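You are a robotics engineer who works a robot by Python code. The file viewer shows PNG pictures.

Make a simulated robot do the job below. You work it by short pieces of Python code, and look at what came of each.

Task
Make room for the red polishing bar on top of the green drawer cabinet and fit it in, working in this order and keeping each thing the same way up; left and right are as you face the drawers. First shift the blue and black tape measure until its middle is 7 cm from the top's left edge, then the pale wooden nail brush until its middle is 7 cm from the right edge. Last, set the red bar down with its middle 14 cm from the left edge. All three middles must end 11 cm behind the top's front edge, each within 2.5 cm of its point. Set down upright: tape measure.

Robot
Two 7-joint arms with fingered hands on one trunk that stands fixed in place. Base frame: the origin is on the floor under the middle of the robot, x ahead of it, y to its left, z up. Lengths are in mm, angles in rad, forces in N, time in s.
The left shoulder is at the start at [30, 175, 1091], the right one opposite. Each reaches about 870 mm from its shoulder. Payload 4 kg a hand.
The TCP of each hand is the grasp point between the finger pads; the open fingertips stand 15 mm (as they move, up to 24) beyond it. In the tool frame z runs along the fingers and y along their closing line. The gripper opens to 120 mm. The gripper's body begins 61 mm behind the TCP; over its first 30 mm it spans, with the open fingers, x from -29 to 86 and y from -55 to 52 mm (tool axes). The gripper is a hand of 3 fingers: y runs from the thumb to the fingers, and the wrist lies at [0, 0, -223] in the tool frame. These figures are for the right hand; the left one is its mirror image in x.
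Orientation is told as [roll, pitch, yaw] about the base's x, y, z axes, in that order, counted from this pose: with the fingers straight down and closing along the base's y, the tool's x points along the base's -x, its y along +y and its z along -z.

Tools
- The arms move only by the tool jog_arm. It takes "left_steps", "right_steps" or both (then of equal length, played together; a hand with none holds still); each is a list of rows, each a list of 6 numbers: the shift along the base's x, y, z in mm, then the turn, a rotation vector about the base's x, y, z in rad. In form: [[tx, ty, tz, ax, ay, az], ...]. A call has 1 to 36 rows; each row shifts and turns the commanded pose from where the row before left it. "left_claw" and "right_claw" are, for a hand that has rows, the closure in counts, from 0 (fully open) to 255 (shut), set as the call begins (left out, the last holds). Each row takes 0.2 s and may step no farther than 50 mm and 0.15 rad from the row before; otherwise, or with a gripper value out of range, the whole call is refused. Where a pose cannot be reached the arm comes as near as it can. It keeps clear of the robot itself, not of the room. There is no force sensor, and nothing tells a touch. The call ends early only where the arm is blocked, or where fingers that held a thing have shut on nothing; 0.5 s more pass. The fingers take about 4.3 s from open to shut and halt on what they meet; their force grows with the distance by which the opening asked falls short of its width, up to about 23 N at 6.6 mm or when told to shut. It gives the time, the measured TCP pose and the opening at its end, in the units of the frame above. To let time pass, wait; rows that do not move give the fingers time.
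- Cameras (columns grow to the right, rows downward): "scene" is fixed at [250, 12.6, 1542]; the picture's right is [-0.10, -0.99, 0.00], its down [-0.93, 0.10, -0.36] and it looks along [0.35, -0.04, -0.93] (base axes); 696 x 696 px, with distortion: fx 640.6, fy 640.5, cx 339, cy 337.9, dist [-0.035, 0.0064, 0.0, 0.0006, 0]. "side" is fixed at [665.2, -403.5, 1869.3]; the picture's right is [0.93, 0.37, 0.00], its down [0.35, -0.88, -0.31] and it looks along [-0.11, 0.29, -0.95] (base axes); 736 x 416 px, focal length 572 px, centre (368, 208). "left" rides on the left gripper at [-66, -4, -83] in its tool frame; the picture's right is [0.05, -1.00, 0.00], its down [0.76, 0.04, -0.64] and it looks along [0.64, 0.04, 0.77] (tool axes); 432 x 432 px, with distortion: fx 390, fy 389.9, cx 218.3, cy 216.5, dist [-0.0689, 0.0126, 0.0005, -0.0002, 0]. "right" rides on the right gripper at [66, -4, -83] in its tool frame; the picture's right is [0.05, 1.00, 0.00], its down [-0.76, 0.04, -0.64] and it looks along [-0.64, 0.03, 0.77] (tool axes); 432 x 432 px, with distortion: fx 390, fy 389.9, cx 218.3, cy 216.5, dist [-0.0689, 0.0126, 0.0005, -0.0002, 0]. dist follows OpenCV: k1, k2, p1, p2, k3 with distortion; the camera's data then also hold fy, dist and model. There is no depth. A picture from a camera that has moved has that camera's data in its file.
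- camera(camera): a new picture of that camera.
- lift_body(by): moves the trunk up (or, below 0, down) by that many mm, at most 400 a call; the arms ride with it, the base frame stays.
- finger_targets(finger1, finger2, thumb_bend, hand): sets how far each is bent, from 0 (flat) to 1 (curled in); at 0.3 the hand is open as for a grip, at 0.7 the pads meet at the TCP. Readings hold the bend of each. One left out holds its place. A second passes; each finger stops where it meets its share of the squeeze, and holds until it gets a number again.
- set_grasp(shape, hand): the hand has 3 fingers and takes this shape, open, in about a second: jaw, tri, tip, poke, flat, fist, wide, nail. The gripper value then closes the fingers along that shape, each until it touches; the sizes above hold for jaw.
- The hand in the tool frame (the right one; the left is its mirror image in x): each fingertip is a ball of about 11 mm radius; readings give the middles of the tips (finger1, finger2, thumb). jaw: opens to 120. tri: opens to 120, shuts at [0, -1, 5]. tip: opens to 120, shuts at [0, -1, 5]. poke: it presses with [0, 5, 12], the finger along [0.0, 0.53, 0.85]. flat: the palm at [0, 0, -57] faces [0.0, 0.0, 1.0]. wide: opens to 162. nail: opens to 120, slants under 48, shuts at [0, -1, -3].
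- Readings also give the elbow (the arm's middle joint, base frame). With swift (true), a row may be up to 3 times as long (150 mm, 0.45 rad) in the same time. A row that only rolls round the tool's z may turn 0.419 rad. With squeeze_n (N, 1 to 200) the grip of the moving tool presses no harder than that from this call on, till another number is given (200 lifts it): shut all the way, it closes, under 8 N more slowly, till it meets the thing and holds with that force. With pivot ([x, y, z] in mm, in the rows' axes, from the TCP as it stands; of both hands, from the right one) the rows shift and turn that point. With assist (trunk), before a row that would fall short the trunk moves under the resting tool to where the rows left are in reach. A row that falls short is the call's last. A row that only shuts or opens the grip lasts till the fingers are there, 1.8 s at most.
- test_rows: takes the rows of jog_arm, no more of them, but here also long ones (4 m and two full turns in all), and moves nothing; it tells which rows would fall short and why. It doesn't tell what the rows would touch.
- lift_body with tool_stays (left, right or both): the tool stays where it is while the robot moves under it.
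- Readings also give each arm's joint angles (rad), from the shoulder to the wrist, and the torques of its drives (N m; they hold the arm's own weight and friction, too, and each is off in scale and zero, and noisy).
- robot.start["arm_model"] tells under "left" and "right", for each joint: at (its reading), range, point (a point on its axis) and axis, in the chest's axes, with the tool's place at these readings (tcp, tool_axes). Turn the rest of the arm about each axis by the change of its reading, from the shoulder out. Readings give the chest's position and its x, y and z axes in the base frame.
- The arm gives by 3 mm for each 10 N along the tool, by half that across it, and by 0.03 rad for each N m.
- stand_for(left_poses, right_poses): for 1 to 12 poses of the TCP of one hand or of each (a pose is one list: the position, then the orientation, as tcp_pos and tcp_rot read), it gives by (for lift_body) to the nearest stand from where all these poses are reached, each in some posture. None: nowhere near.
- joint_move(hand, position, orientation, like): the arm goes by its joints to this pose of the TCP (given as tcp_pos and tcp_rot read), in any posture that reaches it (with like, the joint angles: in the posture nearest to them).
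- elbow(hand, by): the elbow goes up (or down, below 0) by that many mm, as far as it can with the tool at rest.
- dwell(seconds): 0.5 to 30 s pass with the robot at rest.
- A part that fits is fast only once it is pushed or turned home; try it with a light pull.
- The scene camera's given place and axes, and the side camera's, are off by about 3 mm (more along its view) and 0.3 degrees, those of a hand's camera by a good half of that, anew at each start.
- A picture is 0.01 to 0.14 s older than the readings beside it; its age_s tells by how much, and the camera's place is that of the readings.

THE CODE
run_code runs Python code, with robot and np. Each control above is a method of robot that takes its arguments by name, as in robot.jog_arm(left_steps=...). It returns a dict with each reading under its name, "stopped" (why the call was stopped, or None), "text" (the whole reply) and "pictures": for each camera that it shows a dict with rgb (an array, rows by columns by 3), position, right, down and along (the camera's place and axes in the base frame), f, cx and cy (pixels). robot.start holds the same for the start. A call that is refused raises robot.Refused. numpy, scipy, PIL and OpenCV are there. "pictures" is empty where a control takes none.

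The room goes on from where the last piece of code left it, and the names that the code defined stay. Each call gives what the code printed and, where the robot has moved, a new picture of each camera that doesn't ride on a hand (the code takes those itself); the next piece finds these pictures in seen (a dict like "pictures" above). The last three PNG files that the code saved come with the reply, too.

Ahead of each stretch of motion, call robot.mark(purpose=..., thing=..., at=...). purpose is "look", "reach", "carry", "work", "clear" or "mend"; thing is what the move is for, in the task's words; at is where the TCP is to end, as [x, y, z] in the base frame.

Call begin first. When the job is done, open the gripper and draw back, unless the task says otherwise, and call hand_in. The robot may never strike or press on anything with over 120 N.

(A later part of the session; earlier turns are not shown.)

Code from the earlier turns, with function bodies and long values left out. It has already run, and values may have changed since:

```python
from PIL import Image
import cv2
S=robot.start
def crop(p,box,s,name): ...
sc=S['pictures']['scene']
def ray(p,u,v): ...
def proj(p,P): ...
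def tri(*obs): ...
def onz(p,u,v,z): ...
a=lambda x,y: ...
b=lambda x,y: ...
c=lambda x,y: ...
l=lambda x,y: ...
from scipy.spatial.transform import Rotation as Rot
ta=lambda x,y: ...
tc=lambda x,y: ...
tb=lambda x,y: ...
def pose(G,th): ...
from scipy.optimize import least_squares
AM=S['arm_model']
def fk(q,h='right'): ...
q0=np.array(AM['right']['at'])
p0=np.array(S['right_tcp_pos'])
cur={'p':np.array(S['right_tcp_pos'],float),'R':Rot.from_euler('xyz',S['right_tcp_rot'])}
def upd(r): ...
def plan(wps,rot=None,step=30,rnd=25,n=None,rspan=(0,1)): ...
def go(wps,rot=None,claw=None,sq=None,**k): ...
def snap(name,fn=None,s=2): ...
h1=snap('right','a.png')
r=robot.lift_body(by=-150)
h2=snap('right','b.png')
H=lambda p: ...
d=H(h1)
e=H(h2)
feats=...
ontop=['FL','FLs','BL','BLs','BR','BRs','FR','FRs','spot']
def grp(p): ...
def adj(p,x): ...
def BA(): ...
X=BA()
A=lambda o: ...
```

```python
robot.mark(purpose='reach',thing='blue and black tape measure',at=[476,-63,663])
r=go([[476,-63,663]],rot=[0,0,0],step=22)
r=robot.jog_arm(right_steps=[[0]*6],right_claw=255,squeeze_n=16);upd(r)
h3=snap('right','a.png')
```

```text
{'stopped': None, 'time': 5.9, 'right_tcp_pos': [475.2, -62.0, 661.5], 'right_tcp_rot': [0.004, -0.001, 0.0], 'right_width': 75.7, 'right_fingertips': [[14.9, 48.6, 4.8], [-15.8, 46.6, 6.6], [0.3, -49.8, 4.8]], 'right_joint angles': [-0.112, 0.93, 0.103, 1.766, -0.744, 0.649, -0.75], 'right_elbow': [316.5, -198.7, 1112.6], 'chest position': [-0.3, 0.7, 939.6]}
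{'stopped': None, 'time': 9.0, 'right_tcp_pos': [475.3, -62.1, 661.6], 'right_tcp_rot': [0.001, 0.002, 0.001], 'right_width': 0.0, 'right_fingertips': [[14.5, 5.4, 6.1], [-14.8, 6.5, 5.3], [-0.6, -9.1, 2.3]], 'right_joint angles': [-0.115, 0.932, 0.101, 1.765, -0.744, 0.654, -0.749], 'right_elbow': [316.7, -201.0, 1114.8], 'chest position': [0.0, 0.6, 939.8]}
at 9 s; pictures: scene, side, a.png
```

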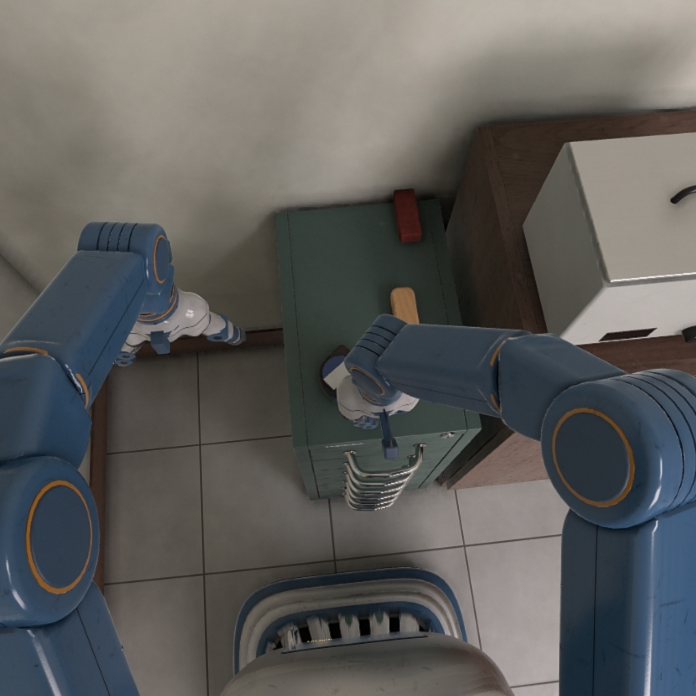

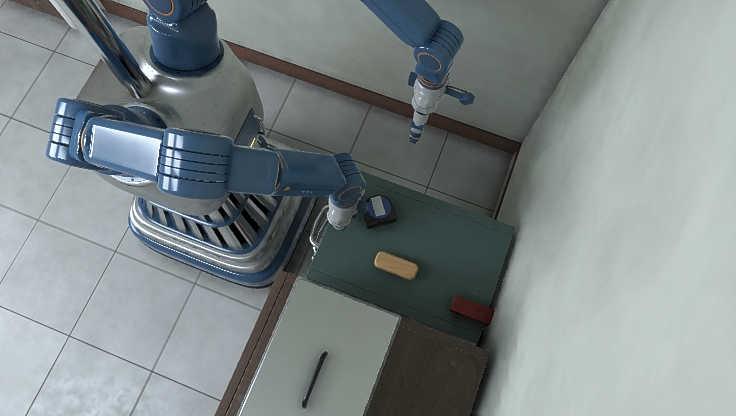

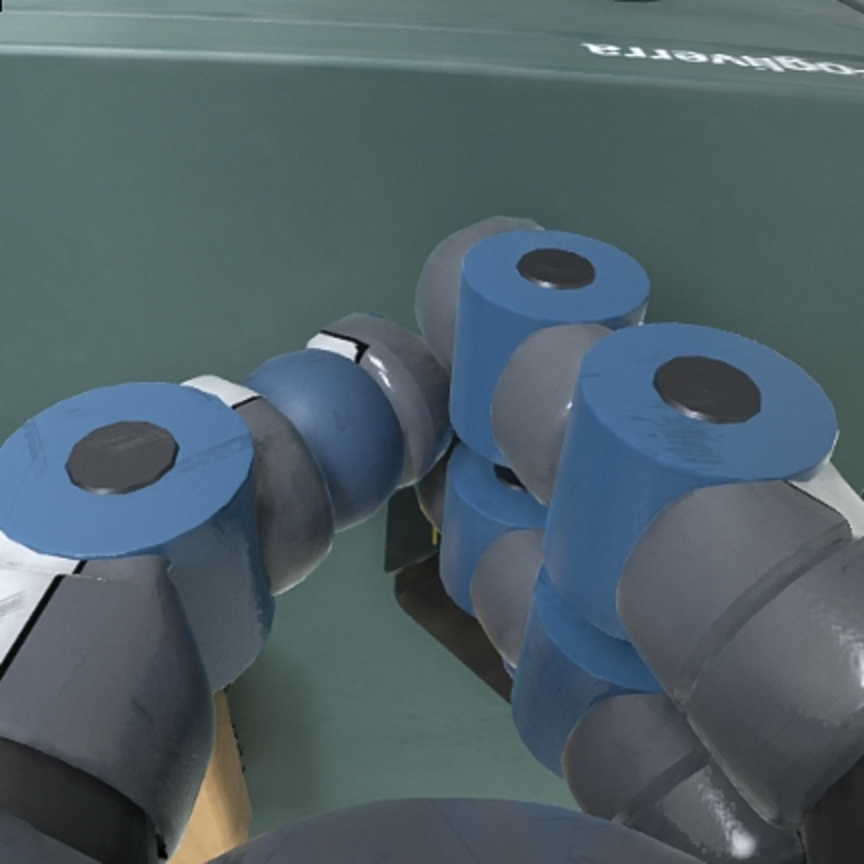

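```python
print(cur['r']['text'])
s1=seen['scene'];s2=seen['side']
crop(s1,(295,310,425,460),7,'a.png')
crop(s2,(315,165,425,255),10,'b.png')
l1=snap('left','c.png')
```

```text
time: 9.0
left_tcp_pos: [562.6, 186.4, 776.5]
left_tcp_rot: [-0.001, 0.001, 0.0]
left_width: 119.6
left_shape: jaw
left_bend: [0.3, 0.3, 0.3]
left_fingertips: [[-15.3, 71.6, 5.3], [14.5, 71.3, 5.0], [-0.3, -71.6, 3.6]]
left_joint angles: [-0.141, 0.799, -0.202, 1.401, -0.251, 0.967, 1.714]
left_joint torques: [-5.06, -16.41, 1.49, -5.44, 0.12, -0.1, 0.05]
left_elbow: [290.5, 221.9, 1144.1]
right_tcp_pos: [475.3, -62.1, 661.6]
right_tcp_rot: [0.001, 0.002, 0.001]
right_width: 0.0
right_shape: jaw
right_bend: [0.73, 0.72, 0.7]
right_fingertips: [[14.5, 5.4, 6.1], [-14.8, 6.5, 5.3], [-0.6, -9.1, 2.3]]
right_joint angles: [-0.115, 0.932, 0.101, 1.765, -0.744, 0.654, -0.749]
right_joint torques: [-6.58, -15.77, 3.25, -5.28, -0.15, -0.23, -0.01]
right_elbow: [316.7, -201.0, 1114.8]
right joints allow a turn about the tool's z of: [5.236, -2.443]
trunk travel left (down, up): [-3.0, 537.0]
chest position: [0.0, 0.6, 939.8]
chest axes: [[1.0, -0.0002, -0.0005], [0.0002, 1.0, 0.0], [0.0005, 0.0, 1.0]]
at 9 s; pictures: a.png, b.png, c.png
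```

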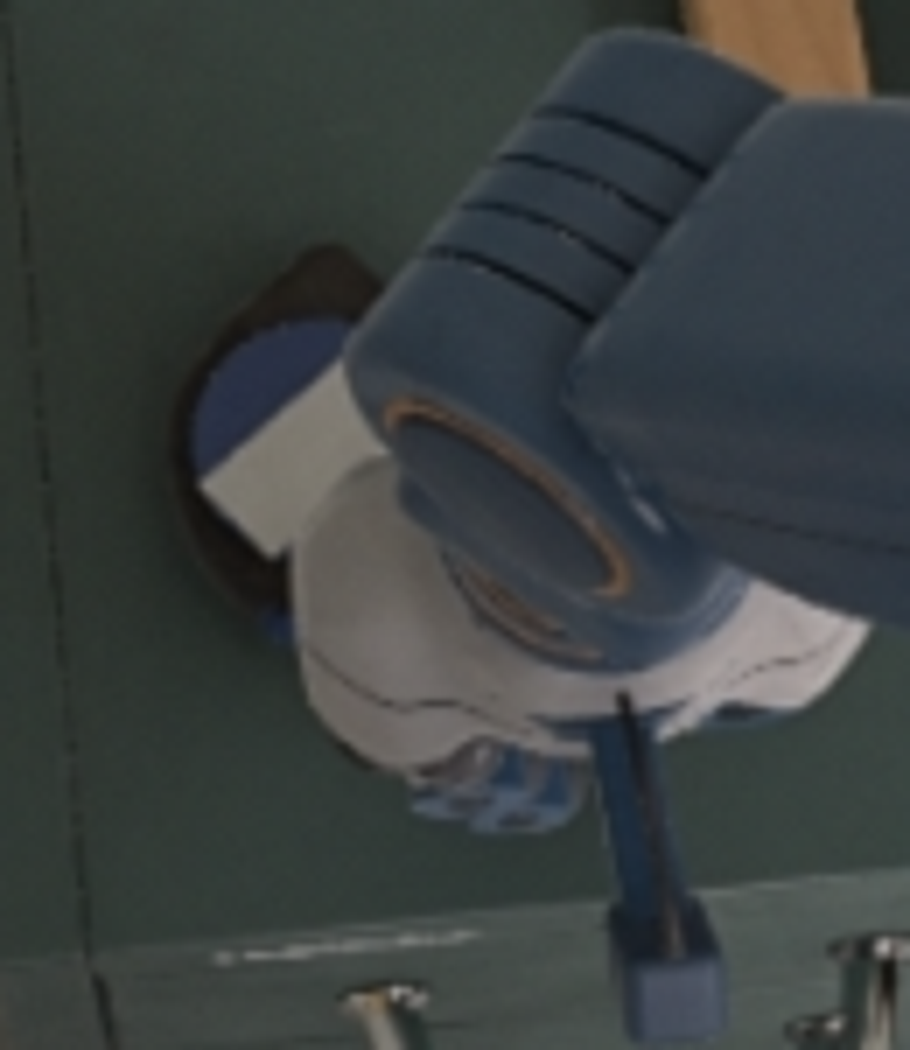

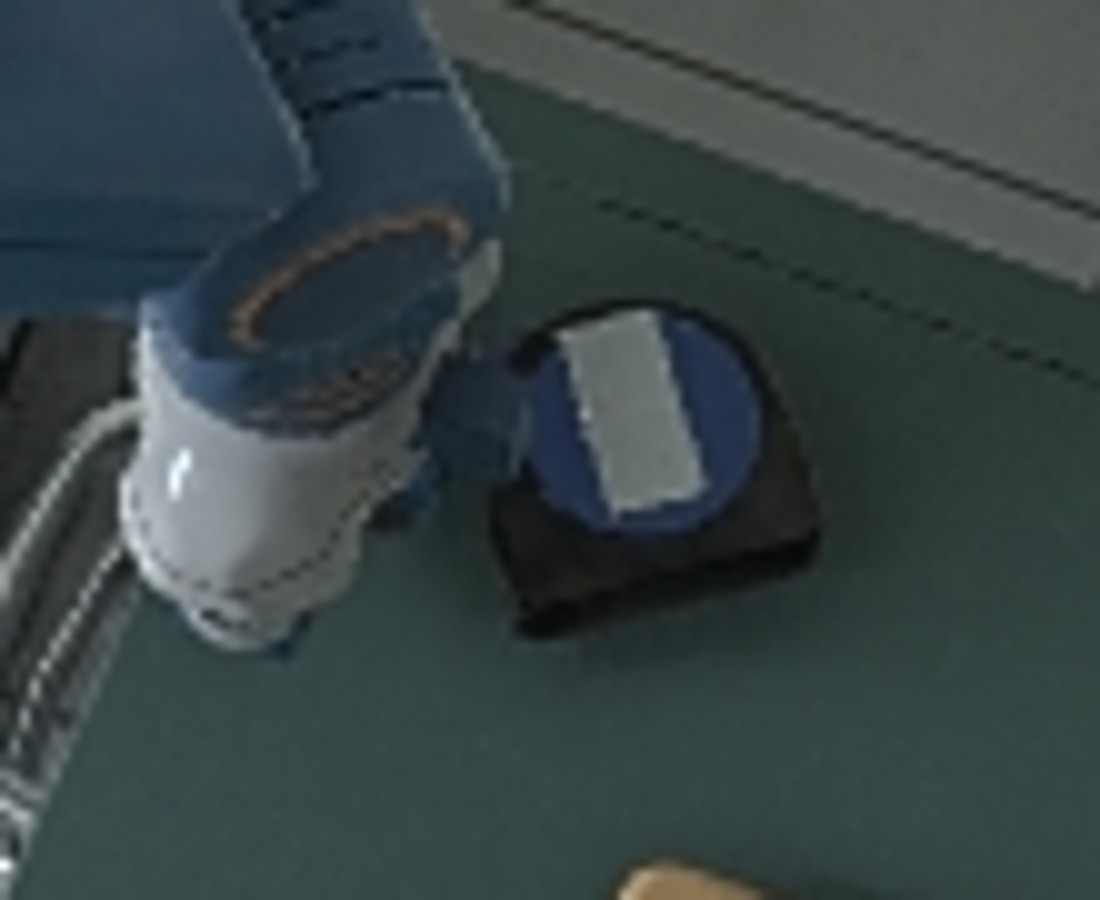

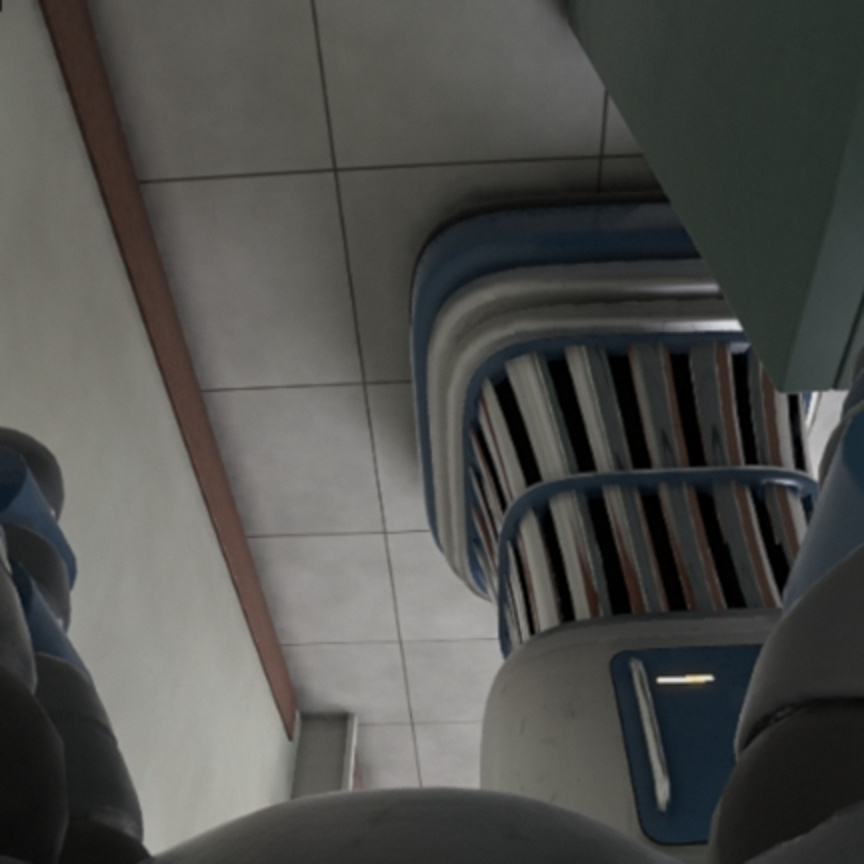

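```python
Z0=619.2
f1=lambda x,y:A((s1,295+(x+.5)/7-.5,310+(y+.5)/7-.5))
f2=lambda x,y:A((s2,315+(x+.5)/10-.5,165+(y+.5)/10-.5))
print('clip top back',tri(f1(199,485),f2(657,309)),'clip top front',tri(f1(273,558),f2(557,333)))
cl=[onz(*f2(*q),Z0+43) for q in[(657,309),(557,333),(612,517),(708,492)]];print(cl)
U=(cl[0]+cl[1]-cl[2]-cl[3]);U/=np.linalg.norm(U);print('U',U,np.degrees(np.arctan2(U[1],U[0])))
u2=onz(*f1(199,485),Z0+43)-onz(*f1(340,362),Z0+43);print(np.degrees(np.arctan2(u2[1],u2[0])))
print('disc c',onz(*f2(643,425),Z0+40))
for q in[(520,606),(822,530),(760,350),(492,510),(610,300)]:print(q,onz(*f2(*q),Z0+36))
for q in[(525,640),(812,565)]:print(q,onz(*f2(*q),Z0+4))
for q in[(325,240),(220,330),(170,440),(220,590)]:print('s',q,onz(*f1(*q),Z0+36))
g=H(h3)
print('hand cam',onz(*A(g(397,600)),Z0+4),onz(*A(g(510,703)),Z0+4),onz(*A(g(435,535)),Z0+25))
# finger geometry from the hand camera (tool frame)
Rt=cur['R'].as_matrix()@np.diag([-1,1,-1])
def tool_on_x(px,x,p=h3,Rt=Rt,tcp=cur['p'].copy()):
    o,dd=ray(*H(p)(*px));o=Rt.T@(o-tcp);dd=Rt.T@dd;return (o+dd*(x-o[0])/dd[0]).round(1)
print(tool_on_x((556,268),26),tool_on_x((650,290),25),tool_on_x((707,388),27),tool_on_x((836,425),26),tool_on_x((122,456),13),tool_on_x((252,445),12))
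```

```text
clip top back (array([530. ,   8.1, 653.4]), [0.7, 0.7]) clip top front (array([511.6,  -6. , 655.8]), [0.2, 0.2])
[array([531.3,   5.6, 662.2]), array([512.5,  -7.9, 662.2]), array([539.6, -43.6, 662.2]), array([557.3, -30.4, 662.2])]
U [-0.59514714  0.80361675  0.        ] 126.523121775539
126.69653726863687
disc c [538.  -20.1 659.2]
(520, 606) [527.4 -68.3 655.2]
(822, 530) [583.5 -27.3 655.2]
(760, 350) [555.6   7.3 655.2]
(492, 510) [513.4 -49.8 655.2]
(610, 300) [519.9   6.1 655.2]
(525, 640) [527.8 -66.5 623.2]
(812, 565) [582.2 -26.1 623.2]
s (325, 240) [580.4 -24.3 655.2]
s (220, 330) [ 5.625e+02 -1.000e-01  6.552e+02]
s (170, 440) [539.4  12.7 655.2]
s (220, 590) [505.9   5.4 655.2]
hand cam [566.7 -67.  623.2] [613.3 -33.2 623.2] [519.6 -59.8 644.2]
[26.  12.  -7.8] [25.  22.3 -9.8] [ 27.   22.5 -30.3] [ 26.   33.5 -33.5] [ 13.  -31.9 -26.9] [ 12.  -19.6 -23.3]
at 9 s; pictures: none, as the robot has not moved
```

```python
al=np.radians(38);U=np.array([-.596,.803,0]);L=np.array([.803,.596,0]);Zv=np.array([0,0,1.])
w=np.cos(al)*Zv+np.sin(al)*U
G=np.array([538.2,-24.8,Z0+22]);T=G+4.5*w
rotA=[0,-al,np.radians(-53.4)]
rotB=[0,np.pi/2-al,-np.pi/2]
print((Rot.from_euler('xyz',rotA).as_matrix()@np.diag([-1,1,-1])).round(2),w)
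sv=dict(cur)
def chain(segs):
    sv=dict(cur);rows=[]
    for wps,rot,k in segs:
        rows+=plan(wps,rot,**k);cur['p']=np.array(wps[-1],float)
        if rot is not None:cur['R']=Rot.from_euler('xyz',rot)
    cur.update(sv);return rows
rows=chain([([[475,-62,715],T+65*w],rotA,dict(n=10,rspan=(.15,1))),([T],rotA,dict(n=2)),([T+[0,0,50]],rotA,dict(n=2)),([[551,-8,695]],rotB,dict(n=14)),([[551,-8,649]],rotB,dict(n=2))])
print(robot.test_rows(right_steps=rows)['text'])
```

```text
[[-0.47  0.8   0.37]
 [ 0.63  0.6  -0.49]
 [-0.62 -0.   -0.79]] [-0.36693424  0.49437616  0.78801075]
every row is in reach
right fingertips at the last pose, as now bent (base frame): [[558.0, 5.0, 658.0], [557.0, -14.0, 634.0], [543.0, -7.0, 648.0]]
at 9 s; pictures: scene, side
```

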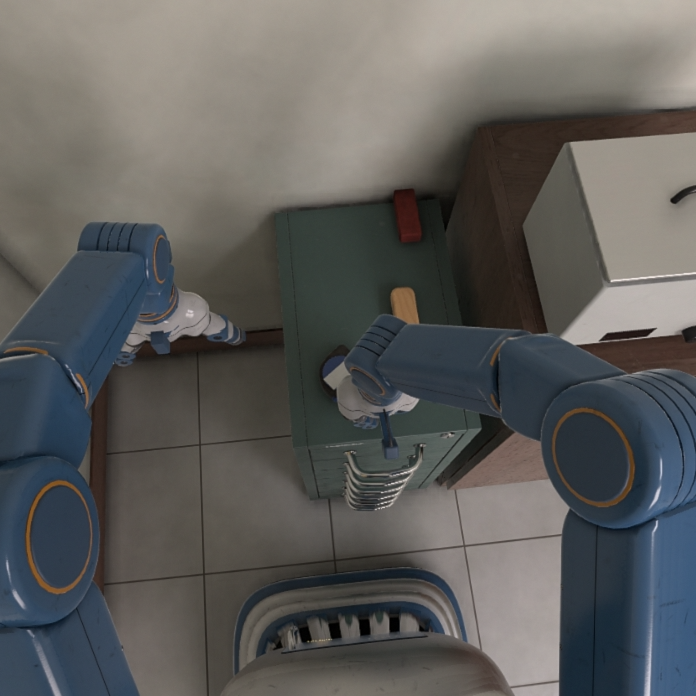

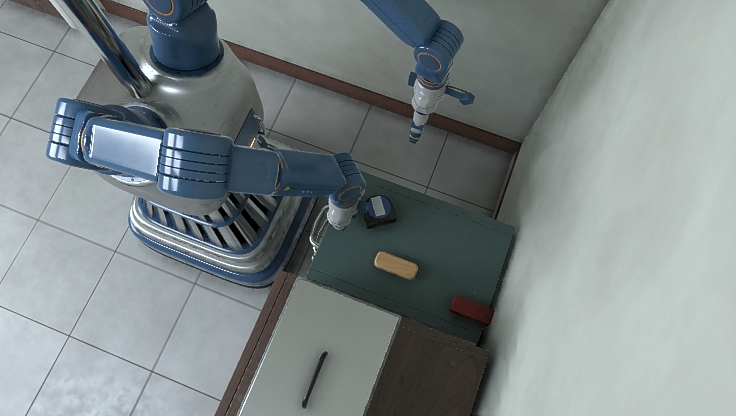

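```python
robot.mark(purpose='mend',thing='blue and black tape measure',at=T.round(0).tolist())
r=go([[474,-63,715],T+65*w],rotA,claw=42,n=16,rspan=(.15,1))
h4=snap('right','a.png')
```

```text
{'stopped': None, 'time': 12.8, 'right_tcp_pos': [514.2, 9.8, 696.3], 'right_tcp_rot': [0.0, -0.666, -0.933], 'right_width': 100.7, 'right_fingertips': [[14.5, 60.7, 5.2], [-15.1, 60.9, 5.2], [-0.6, -62.2, 2.8]], 'right_joint angles': [-0.874, 1.22, -0.44, 1.578, -0.791, 0.789, 0.637], 'right_elbow': [249.2, 21.0, 1102.7], 'chest position': [-0.1, 0.6, 939.8]}
at 13 s; pictures: scene, side, a.png
```

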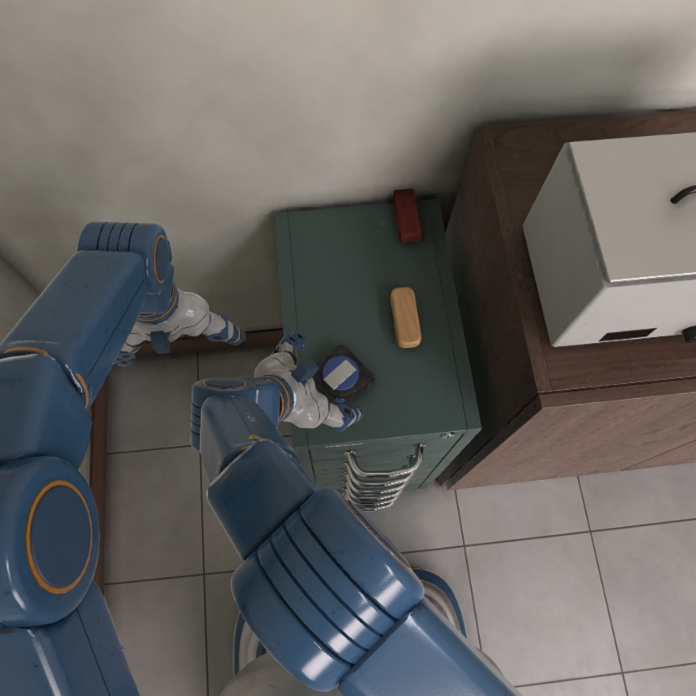

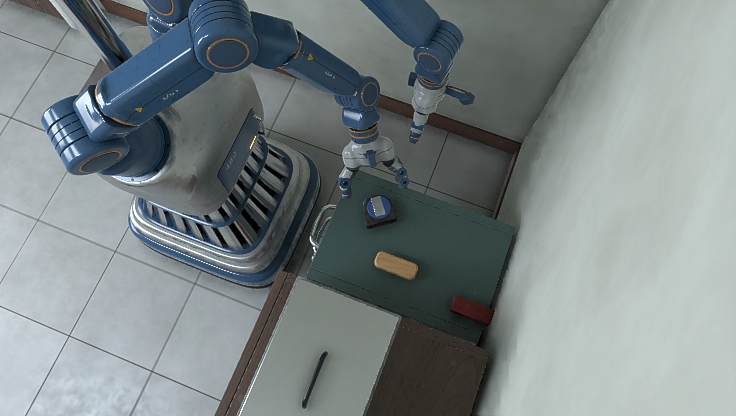

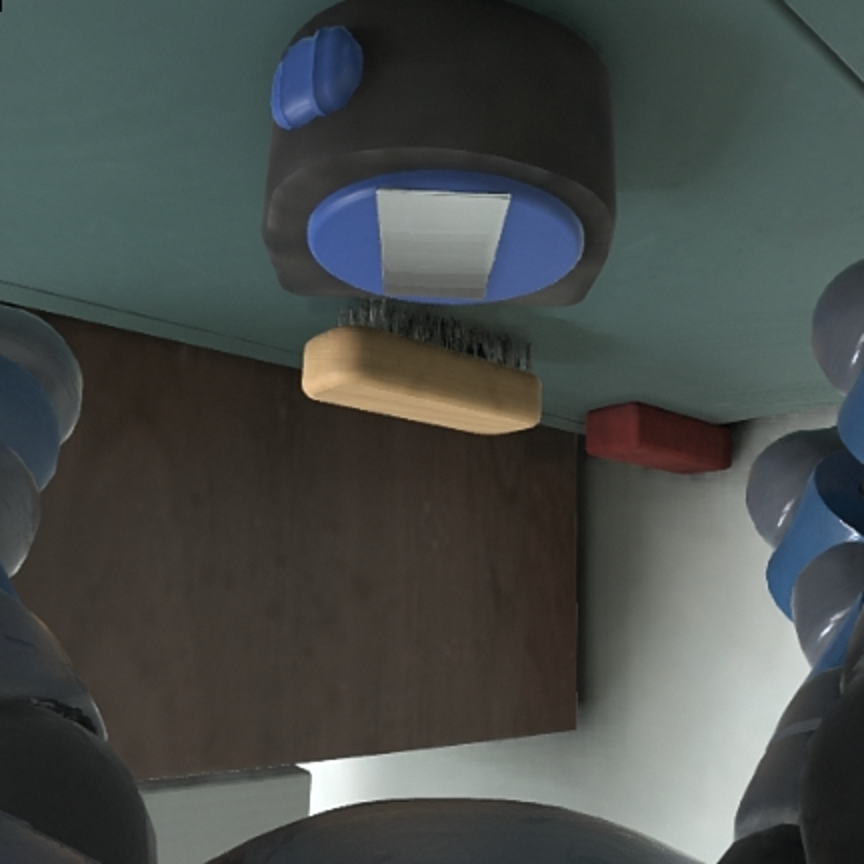

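```python
s3=seen['scene'];s4=seen['side']
k=lambda x,y:A(H(h4)(x,y))
print('clip',tri(k(511,195),f2(657,309),f1(199,485)),tri(k(376,189),f2(557,333),f1(273,558)),tri(k(384,295),f2(612,517)),tri(k(485,299),f2(708,492)))
print('bar FL bottom',tri(k(638,402),A(a(564,291))),'FL top',tri(k(637,464),A(a(562,258)),A(b(826,701))),'FR top',tri(k(587,454),A(a(645,252)),A(b(800,775))),'BL top',tri(k(731,468),A(a(538,82)),A(b(1022,772))))
print('brown back top',tri(k(577,730),A((sc,481,125)),A(b(997,978))))
print('white back bottom',tri(k(297,765),A(c(244,765))))
def ony(o,y):
    p,dd=ray(*o);return (p+dd*(y-p[1])/dd[1]).round(1)
print('brush side',ony(k(420,338),-109),ony(k(420,414),-109),'bristle',ony(k(420,308),-113))
crop(s3,(305,325,395,415),10,'a.png')
def draw(p,polys,fn,s=2,box=None):
    im=cv2.resize(np.ascontiguousarray(p['rgb']),None,fx=s,fy=s,interpolation=cv2.INTER_CUBIC)
    for P in polys:
        uv=(proj(adj(p,X),np.array(P,float))+.5)*s-.5
        if len(uv)==1:cv2.circle(im,tuple(uv[0].round().astype(int)),3,(255,255,0),-1)
        else:cv2.polylines(im,[uv.round().astype(np.int32)],True,(255,255,0),1)
    if box:im=im[box[1]*s:box[3]*s,box[0]*s:box[2]*s]
    Image.fromarray(im).save(fn)
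Bc=np.array([554.7,-46.2,Z0])
def outline(n,Bc=Bc,U=U,L=L,N=Zv,hl=33.5,hh=64):
    pts=[(-hl,0),(hl,0)]+[(hl*np.cos(t),hh-hl+hl*np.sin(t)) for t in np.linspace(0,np.pi,20)]
    return [Bc+x*L+y*U+n*N for x,y in pts]
draw(h4,[outline(3.5),outline(33.5)],'b.png')
draw(s3,[outline(3.5),outline(33.5)],'c.png',10,(305,325,395,415))
```

```text
clip (array([529.3,   7.2, 656.1]), [1.1, 1.4, 0.8]) (array([511.4,  -6.2, 656.5]), [0.4, 0.5, 0.1]) (array([538.6, -42.3, 656.6]), [0.6, 0.6]) (array([556.3, -29.1, 656.5]), [0.7, 0.7])
bar FL bottom (array([ 760.1, -141.6,  622.2]), [0.5, 0.5]) FL top (array([ 758.7, -140.9,  652.7]), [1.3, 2.8, 2.2]) FR top (array([ 760.6, -174.4,  644.5]), [0.2, 1.5, 1.3]) BL top (array([ 846.5, -141. ,  645.1]), [1.1, 0.4, 1.5])
brown back top (array([ 838.7, -250.8,  801.3]), [1.6, 3.3, 2.9])
white back bottom (array([ 659.7, -276.4,  809.9]), [4.4, 4.4])
brush side [ 598.5 -109.   635.5] [ 599.6 -109.   661.5] bristle [ 601.1 -113.   623.1]
at 13 s; pictures: a.png, b.png, c.png
```

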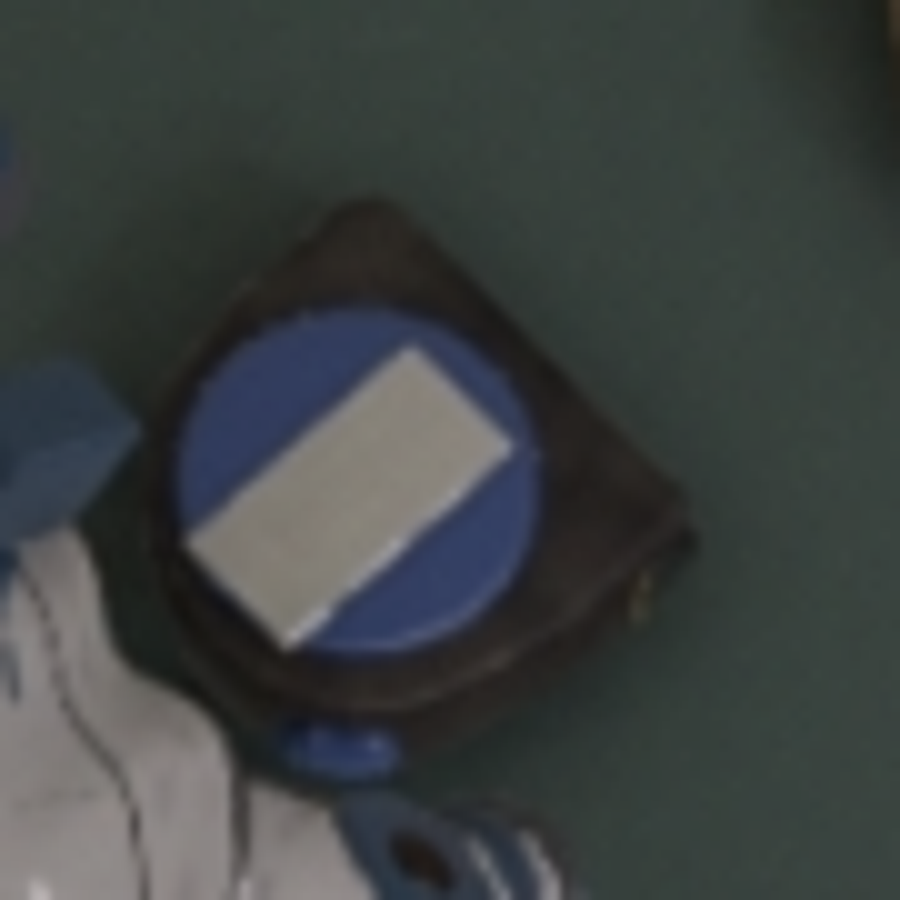

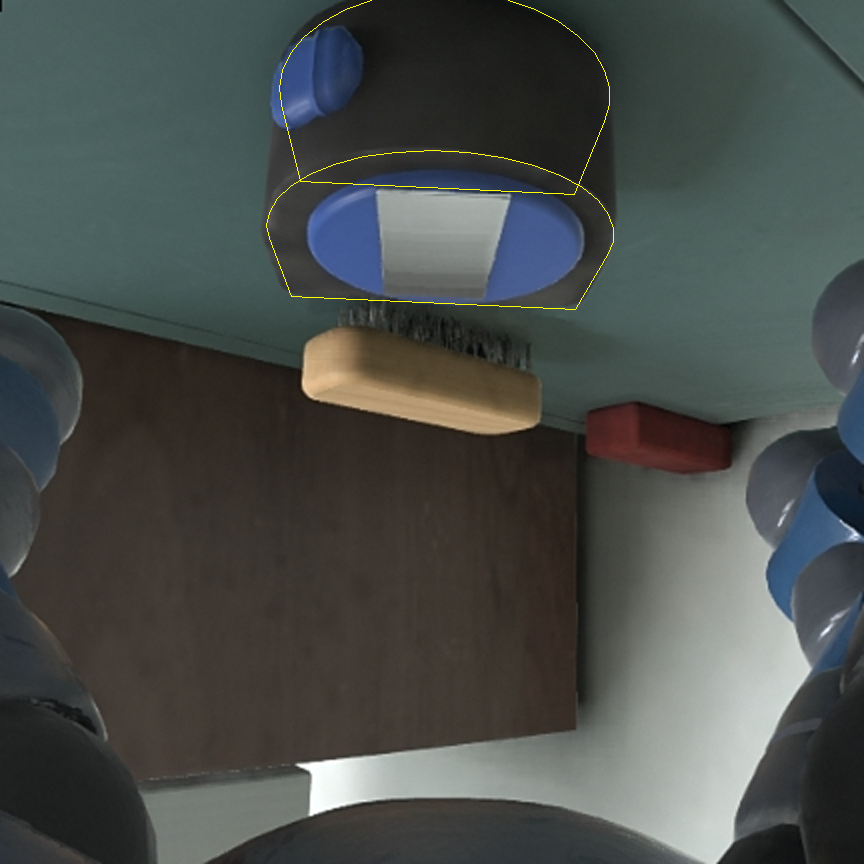

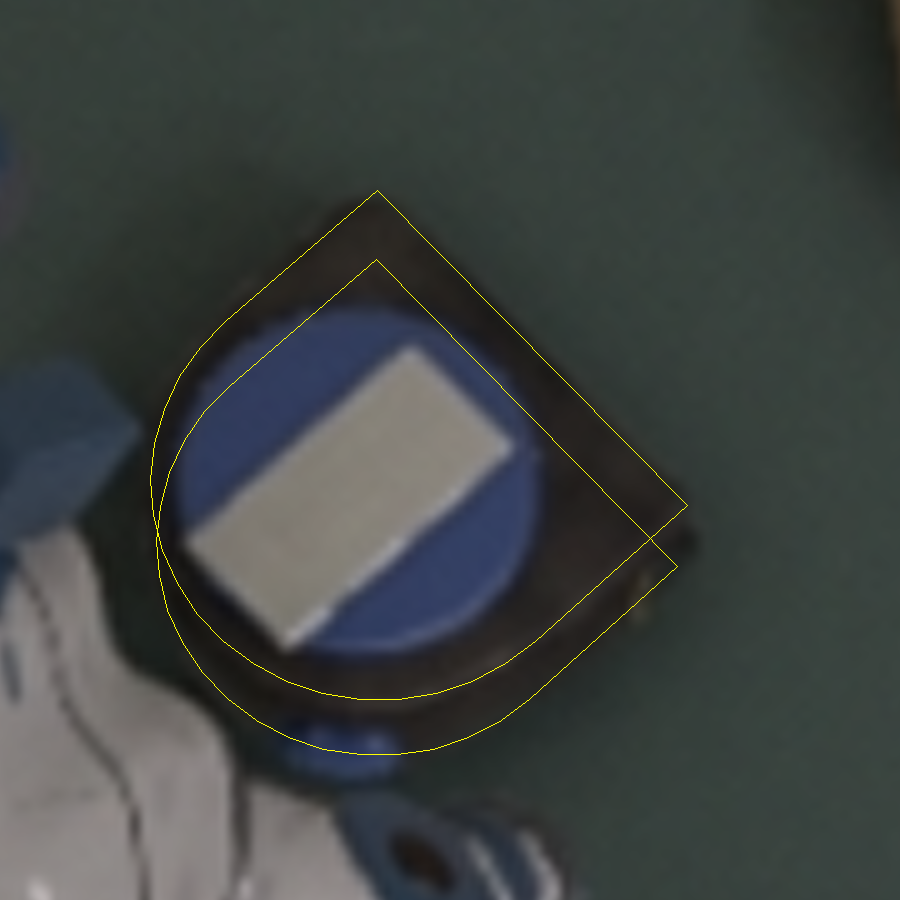

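```python
G=np.array([537.9,-24.4,Z0+22]);T=G+4.5*w
robot.mark(purpose='mend',thing='blue and black tape measure',at=T.round(0).tolist())
r=go([T],rotA,step=15)
h5=snap('right')
draw(h5,[outline(3.5),outline(33.5)],'a.png')
```

```text
{'stopped': None, 'time': 14.4, 'right_tcp_pos': [535.2, -22.1, 644.7], 'right_tcp_rot': [0.006, -0.665, -0.934], 'right_width': 100.4, 'right_fingertips': [[14.0, 61.1, 4.8], [-15.1, 60.9, 5.2], [-0.6, -62.2, 2.8]], 'right_joint angles': [-0.794, 1.33, -0.48, 1.531, -0.831, 0.681, 0.665], 'right_elbow': [275.7, 21.4, 1063.2], 'chest position': [-0.3, 0.7, 939.8]}
at 14 s; pictures: scene, side, a.png
```

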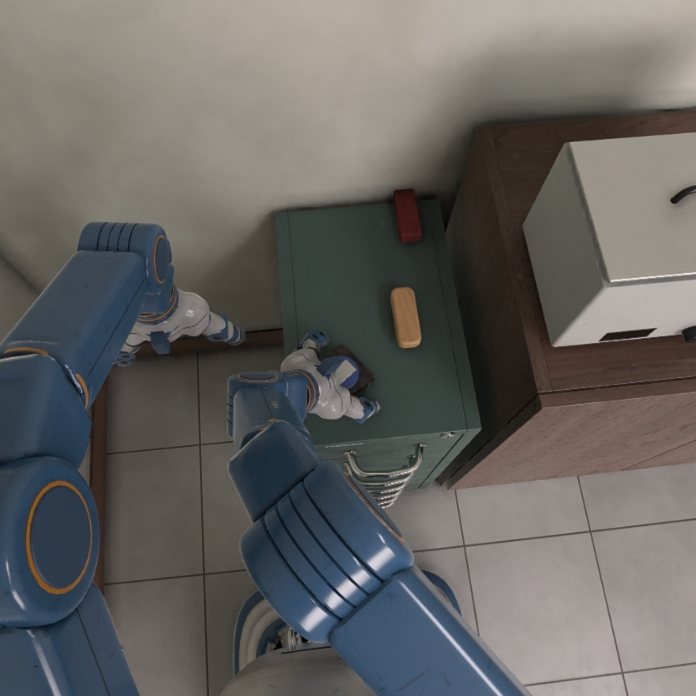

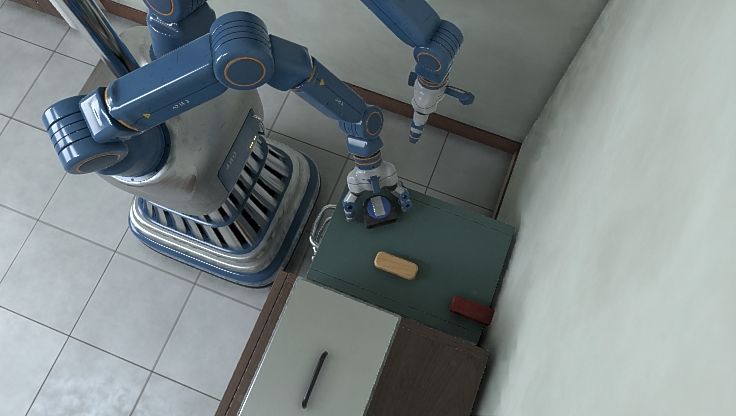

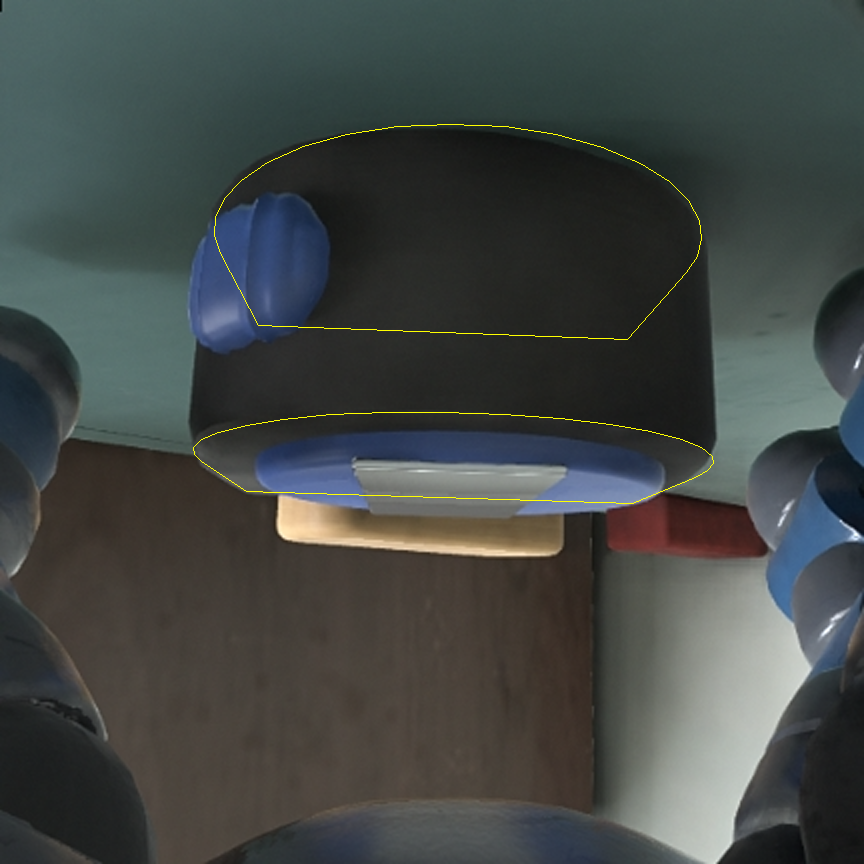

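```python
r=robot.jog_arm(right_steps=[[.7,0,-1,0,0,0]]+[[0]*6]*6,right_claw=140,squeeze_n=16);upd(r)
print(r['right_bend'])
h6=snap('right')
draw(h6,[outline(3.5),outline(33.5)],'a.png')
```

```text
{'stopped': None, 'time': 16.0, 'right_tcp_pos': [537.0, -22.3, 645.3], 'right_tcp_rot': [0.012, -0.666, -0.938], 'right_width': 64.9, 'right_fingertips': [[13.0, 44.3, 4.6], [-16.2, 45.4, 5.5], [-0.6, -42.7, 2.7]], 'right_joint angles': [-0.794, 1.332, -0.482, 1.527, -0.833, 0.675, 0.668], 'right_elbow': [275.7, 21.4, 1063.2], 'chest position': [-0.1, 0.7, 939.8]}
[0.48, 0.47, 0.49]
at 16 s; pictures: scene, side, a.png
```

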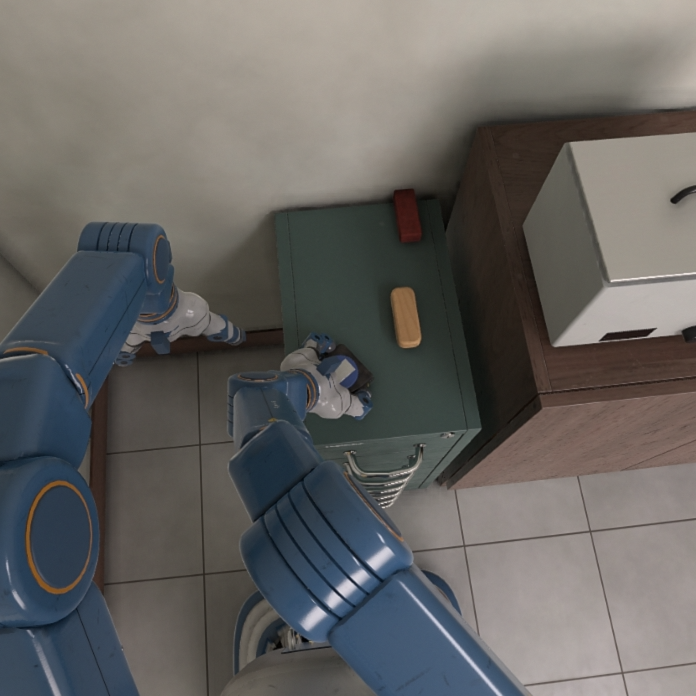

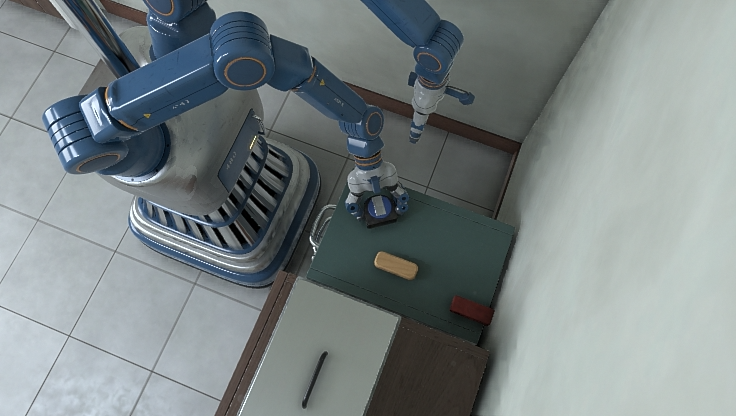

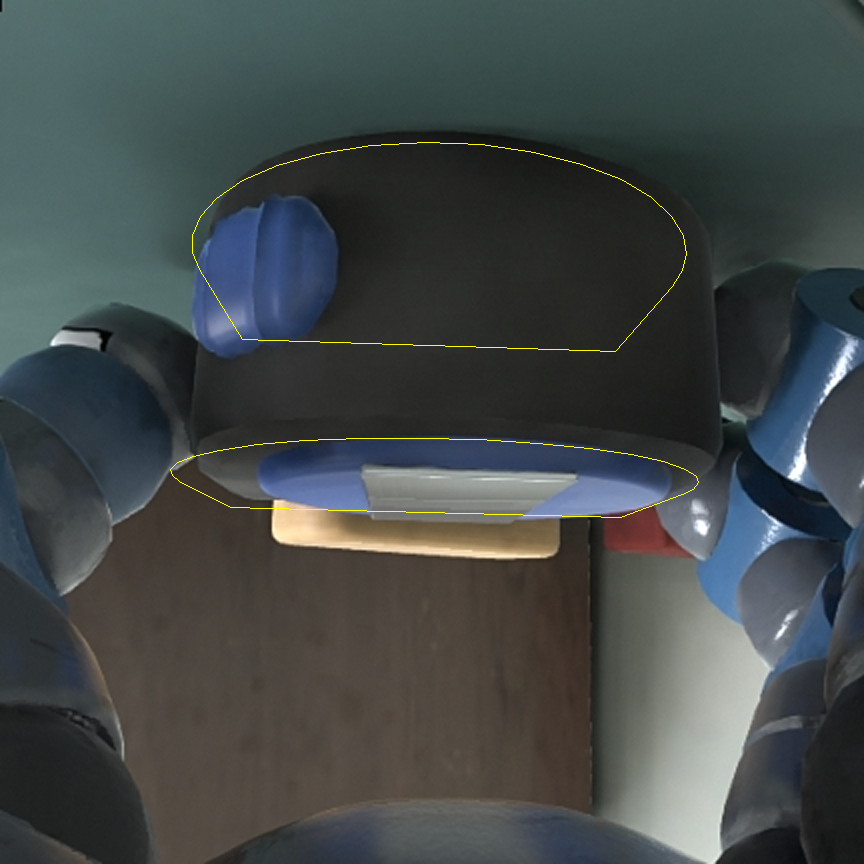

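```python
robot.mark(purpose='mend',thing='blue and black tape measure',at=[551,-9,649])
r=go([[537,-22,692],[551,-9,692],[551,-9,674]],rotB,n=22,rspan=(.22,.95),rnd=15)
h7=snap('right','a.png')
```

```text
{'stopped': None, 'time': 20.9, 'right_tcp_pos': [548.2, -5.2, 674.5], 'right_tcp_rot': [0.003, 0.912, -1.556], 'right_width': 64.4, 'right_fingertips': [[13.8, 42.8, 5.6], [-16.2, 45.4, 5.5], [-0.6, -42.7, 2.7]], 'right_joint angles': [0.454, 1.229, 0.576, 1.393, 0.017, 0.716, -0.227], 'right_elbow': [328.7, -319.2, 979.7], 'chest position': [-0.7, 2.8, 942.2]}
at 21 s; pictures: scene, side, a.png
```

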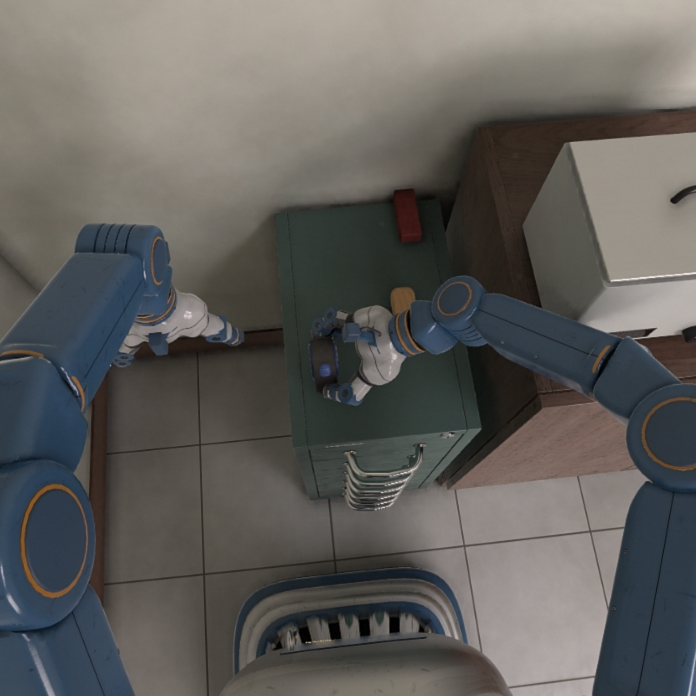

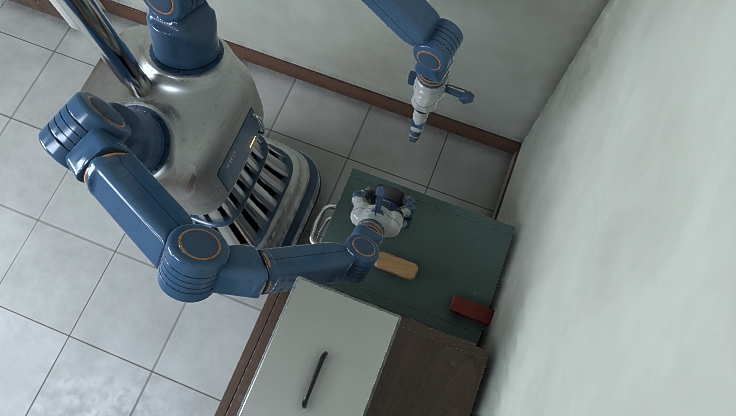

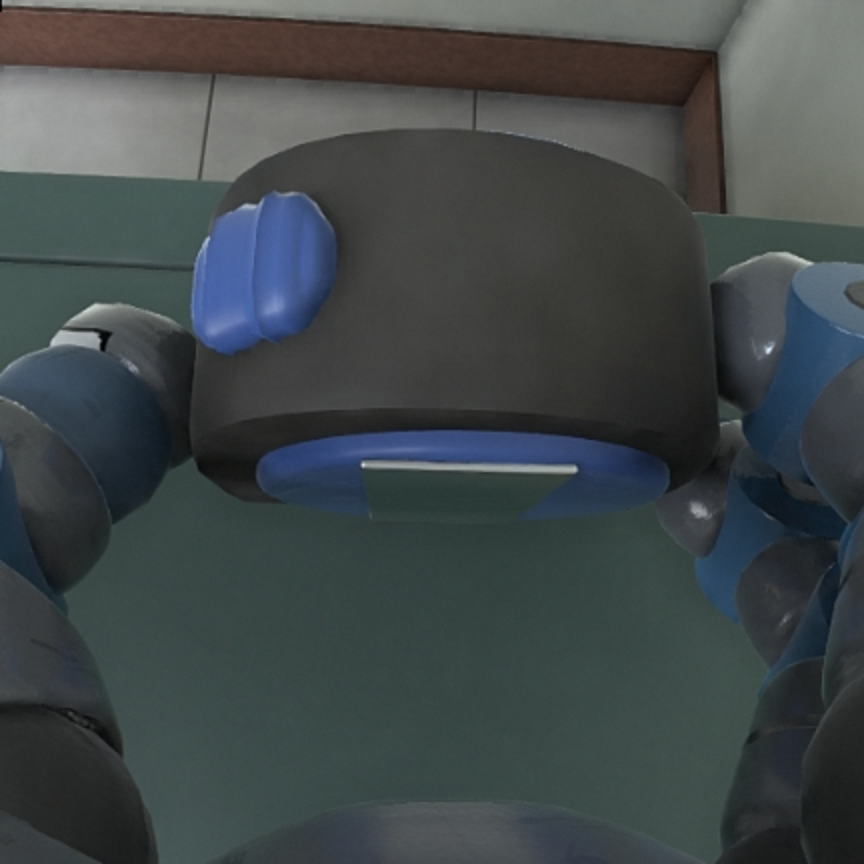

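```python
print(cur['r']['text'])
s5=seen['scene'];s6=seen['side']
print('box top front-left',tri(A((s3,607.5,281)),A(b(40,607))))
print('box bottom front-left',[onz(*A((s3,553,346)),z) for z in(800,805,810)],tri(A((s3,553,346)),A(c(182,482))))
print('brown corner',tri(A((s3,539,394)),A(c(247,237))))
def side_by(ps,box,s,fn):
    ims=[np.array(Image.fromarray(p['rgb']).crop(box).resize(((box[2]-box[0])*s,(box[3]-box[1])*s),Image.BICUBIC)) for p in ps]
    Image.fromarray(np.concatenate(ims,1)).save(fn)
side_by([s3,s5],(480,130,696,430),3,'a.png')
side_by([s4,s6],(210,220,420,400),3,'b.png')
q=cur['r']['right_joint angles'];tp,Rr,P=fk(q);print(tp+[0,0,940],(P+[0,0,940]).round())
r2=robot.camera(camera='scene');print(r2['text'])
Image.fromarray(np.clip(np.abs(s5['rgb'].astype(int)-s3['rgb'].astype(int))*4,0,255).astype(np.uint8)).save('c.png')
```

```text
time: 20.9
left_tcp_pos: [561.9, 189.9, 776.9]
left_tcp_rot: [-0.004, -0.003, -0.001]
left_width: 119.6
left_shape: jaw
left_bend: [0.3, 0.3, 0.3]
left_fingertips: [[-15.3, 71.6, 5.3], [14.5, 71.3, 5.0], [-0.3, -71.6, 3.6]]
left_joint angles: [-0.141, 0.799, -0.202, 1.4, -0.251, 0.967, 1.714]
left_joint torques: [-5.09, -16.27, 1.16, -5.46, 0.1, -0.09, 0.01]
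left_elbow: [294.1, 219.3, 1143.9]
right_tcp_pos: [548.2, -5.2, 674.5]
right_tcp_rot: [0.003, 0.912, -1.556]
right_width: 64.4
right_shape: jaw
right_bend: [0.48, 0.47, 0.49]
right_fingertips: [[13.8, 42.8, 5.6], [-16.2, 45.4, 5.5], [-0.6, -42.7, 2.7]]
right_joint angles: [0.454, 1.229, 0.576, 1.393, 0.017, 0.716, -0.227]
right_joint torques: [2.4, -15.88, 3.65, -6.85, 1.33, -0.06, -0.04]
right_elbow: [328.7, -319.2, 979.7]
right joints allow a turn about the tool's z of: [3.84, -3.491]
trunk travel left (down, up): [-3.0, 537.0]
chest position: [-0.7, 2.8, 942.2]
chest axes: [[1.0, 0.0001, 0.0014], [-0.0001, 1.0, -0.0029], [-0.0014, 0.0029, 1.0]]
box top front-left (array([ 494.8, -276.3,  986.7]), [0.1, 0.1])
box bottom front-left [array([ 495.8, -281.2,  800. ]), array([ 494.2, -279.2,  805. ]), array([ 492.5, -277.2,  810. ])] (array([ 491.3, -274.6,  813.1]), [1.3, 1.3])
brown corner (array([ 448.3, -265.6,  745.2]), [4.2, 4.2])
[548.49968659  -7.00323732 673.17901774] [[  30. -120.  790.]
 [  29. -175.  940.]
 [ 114. -225.  958.]
 [ 329. -320.  976.]
 [ 418. -291.  929.]
 [ 551. -183.  809.]
 [ 550. -128.  766.]]
taken
at 21 s; pictures: a.png, b.png, c.png
```

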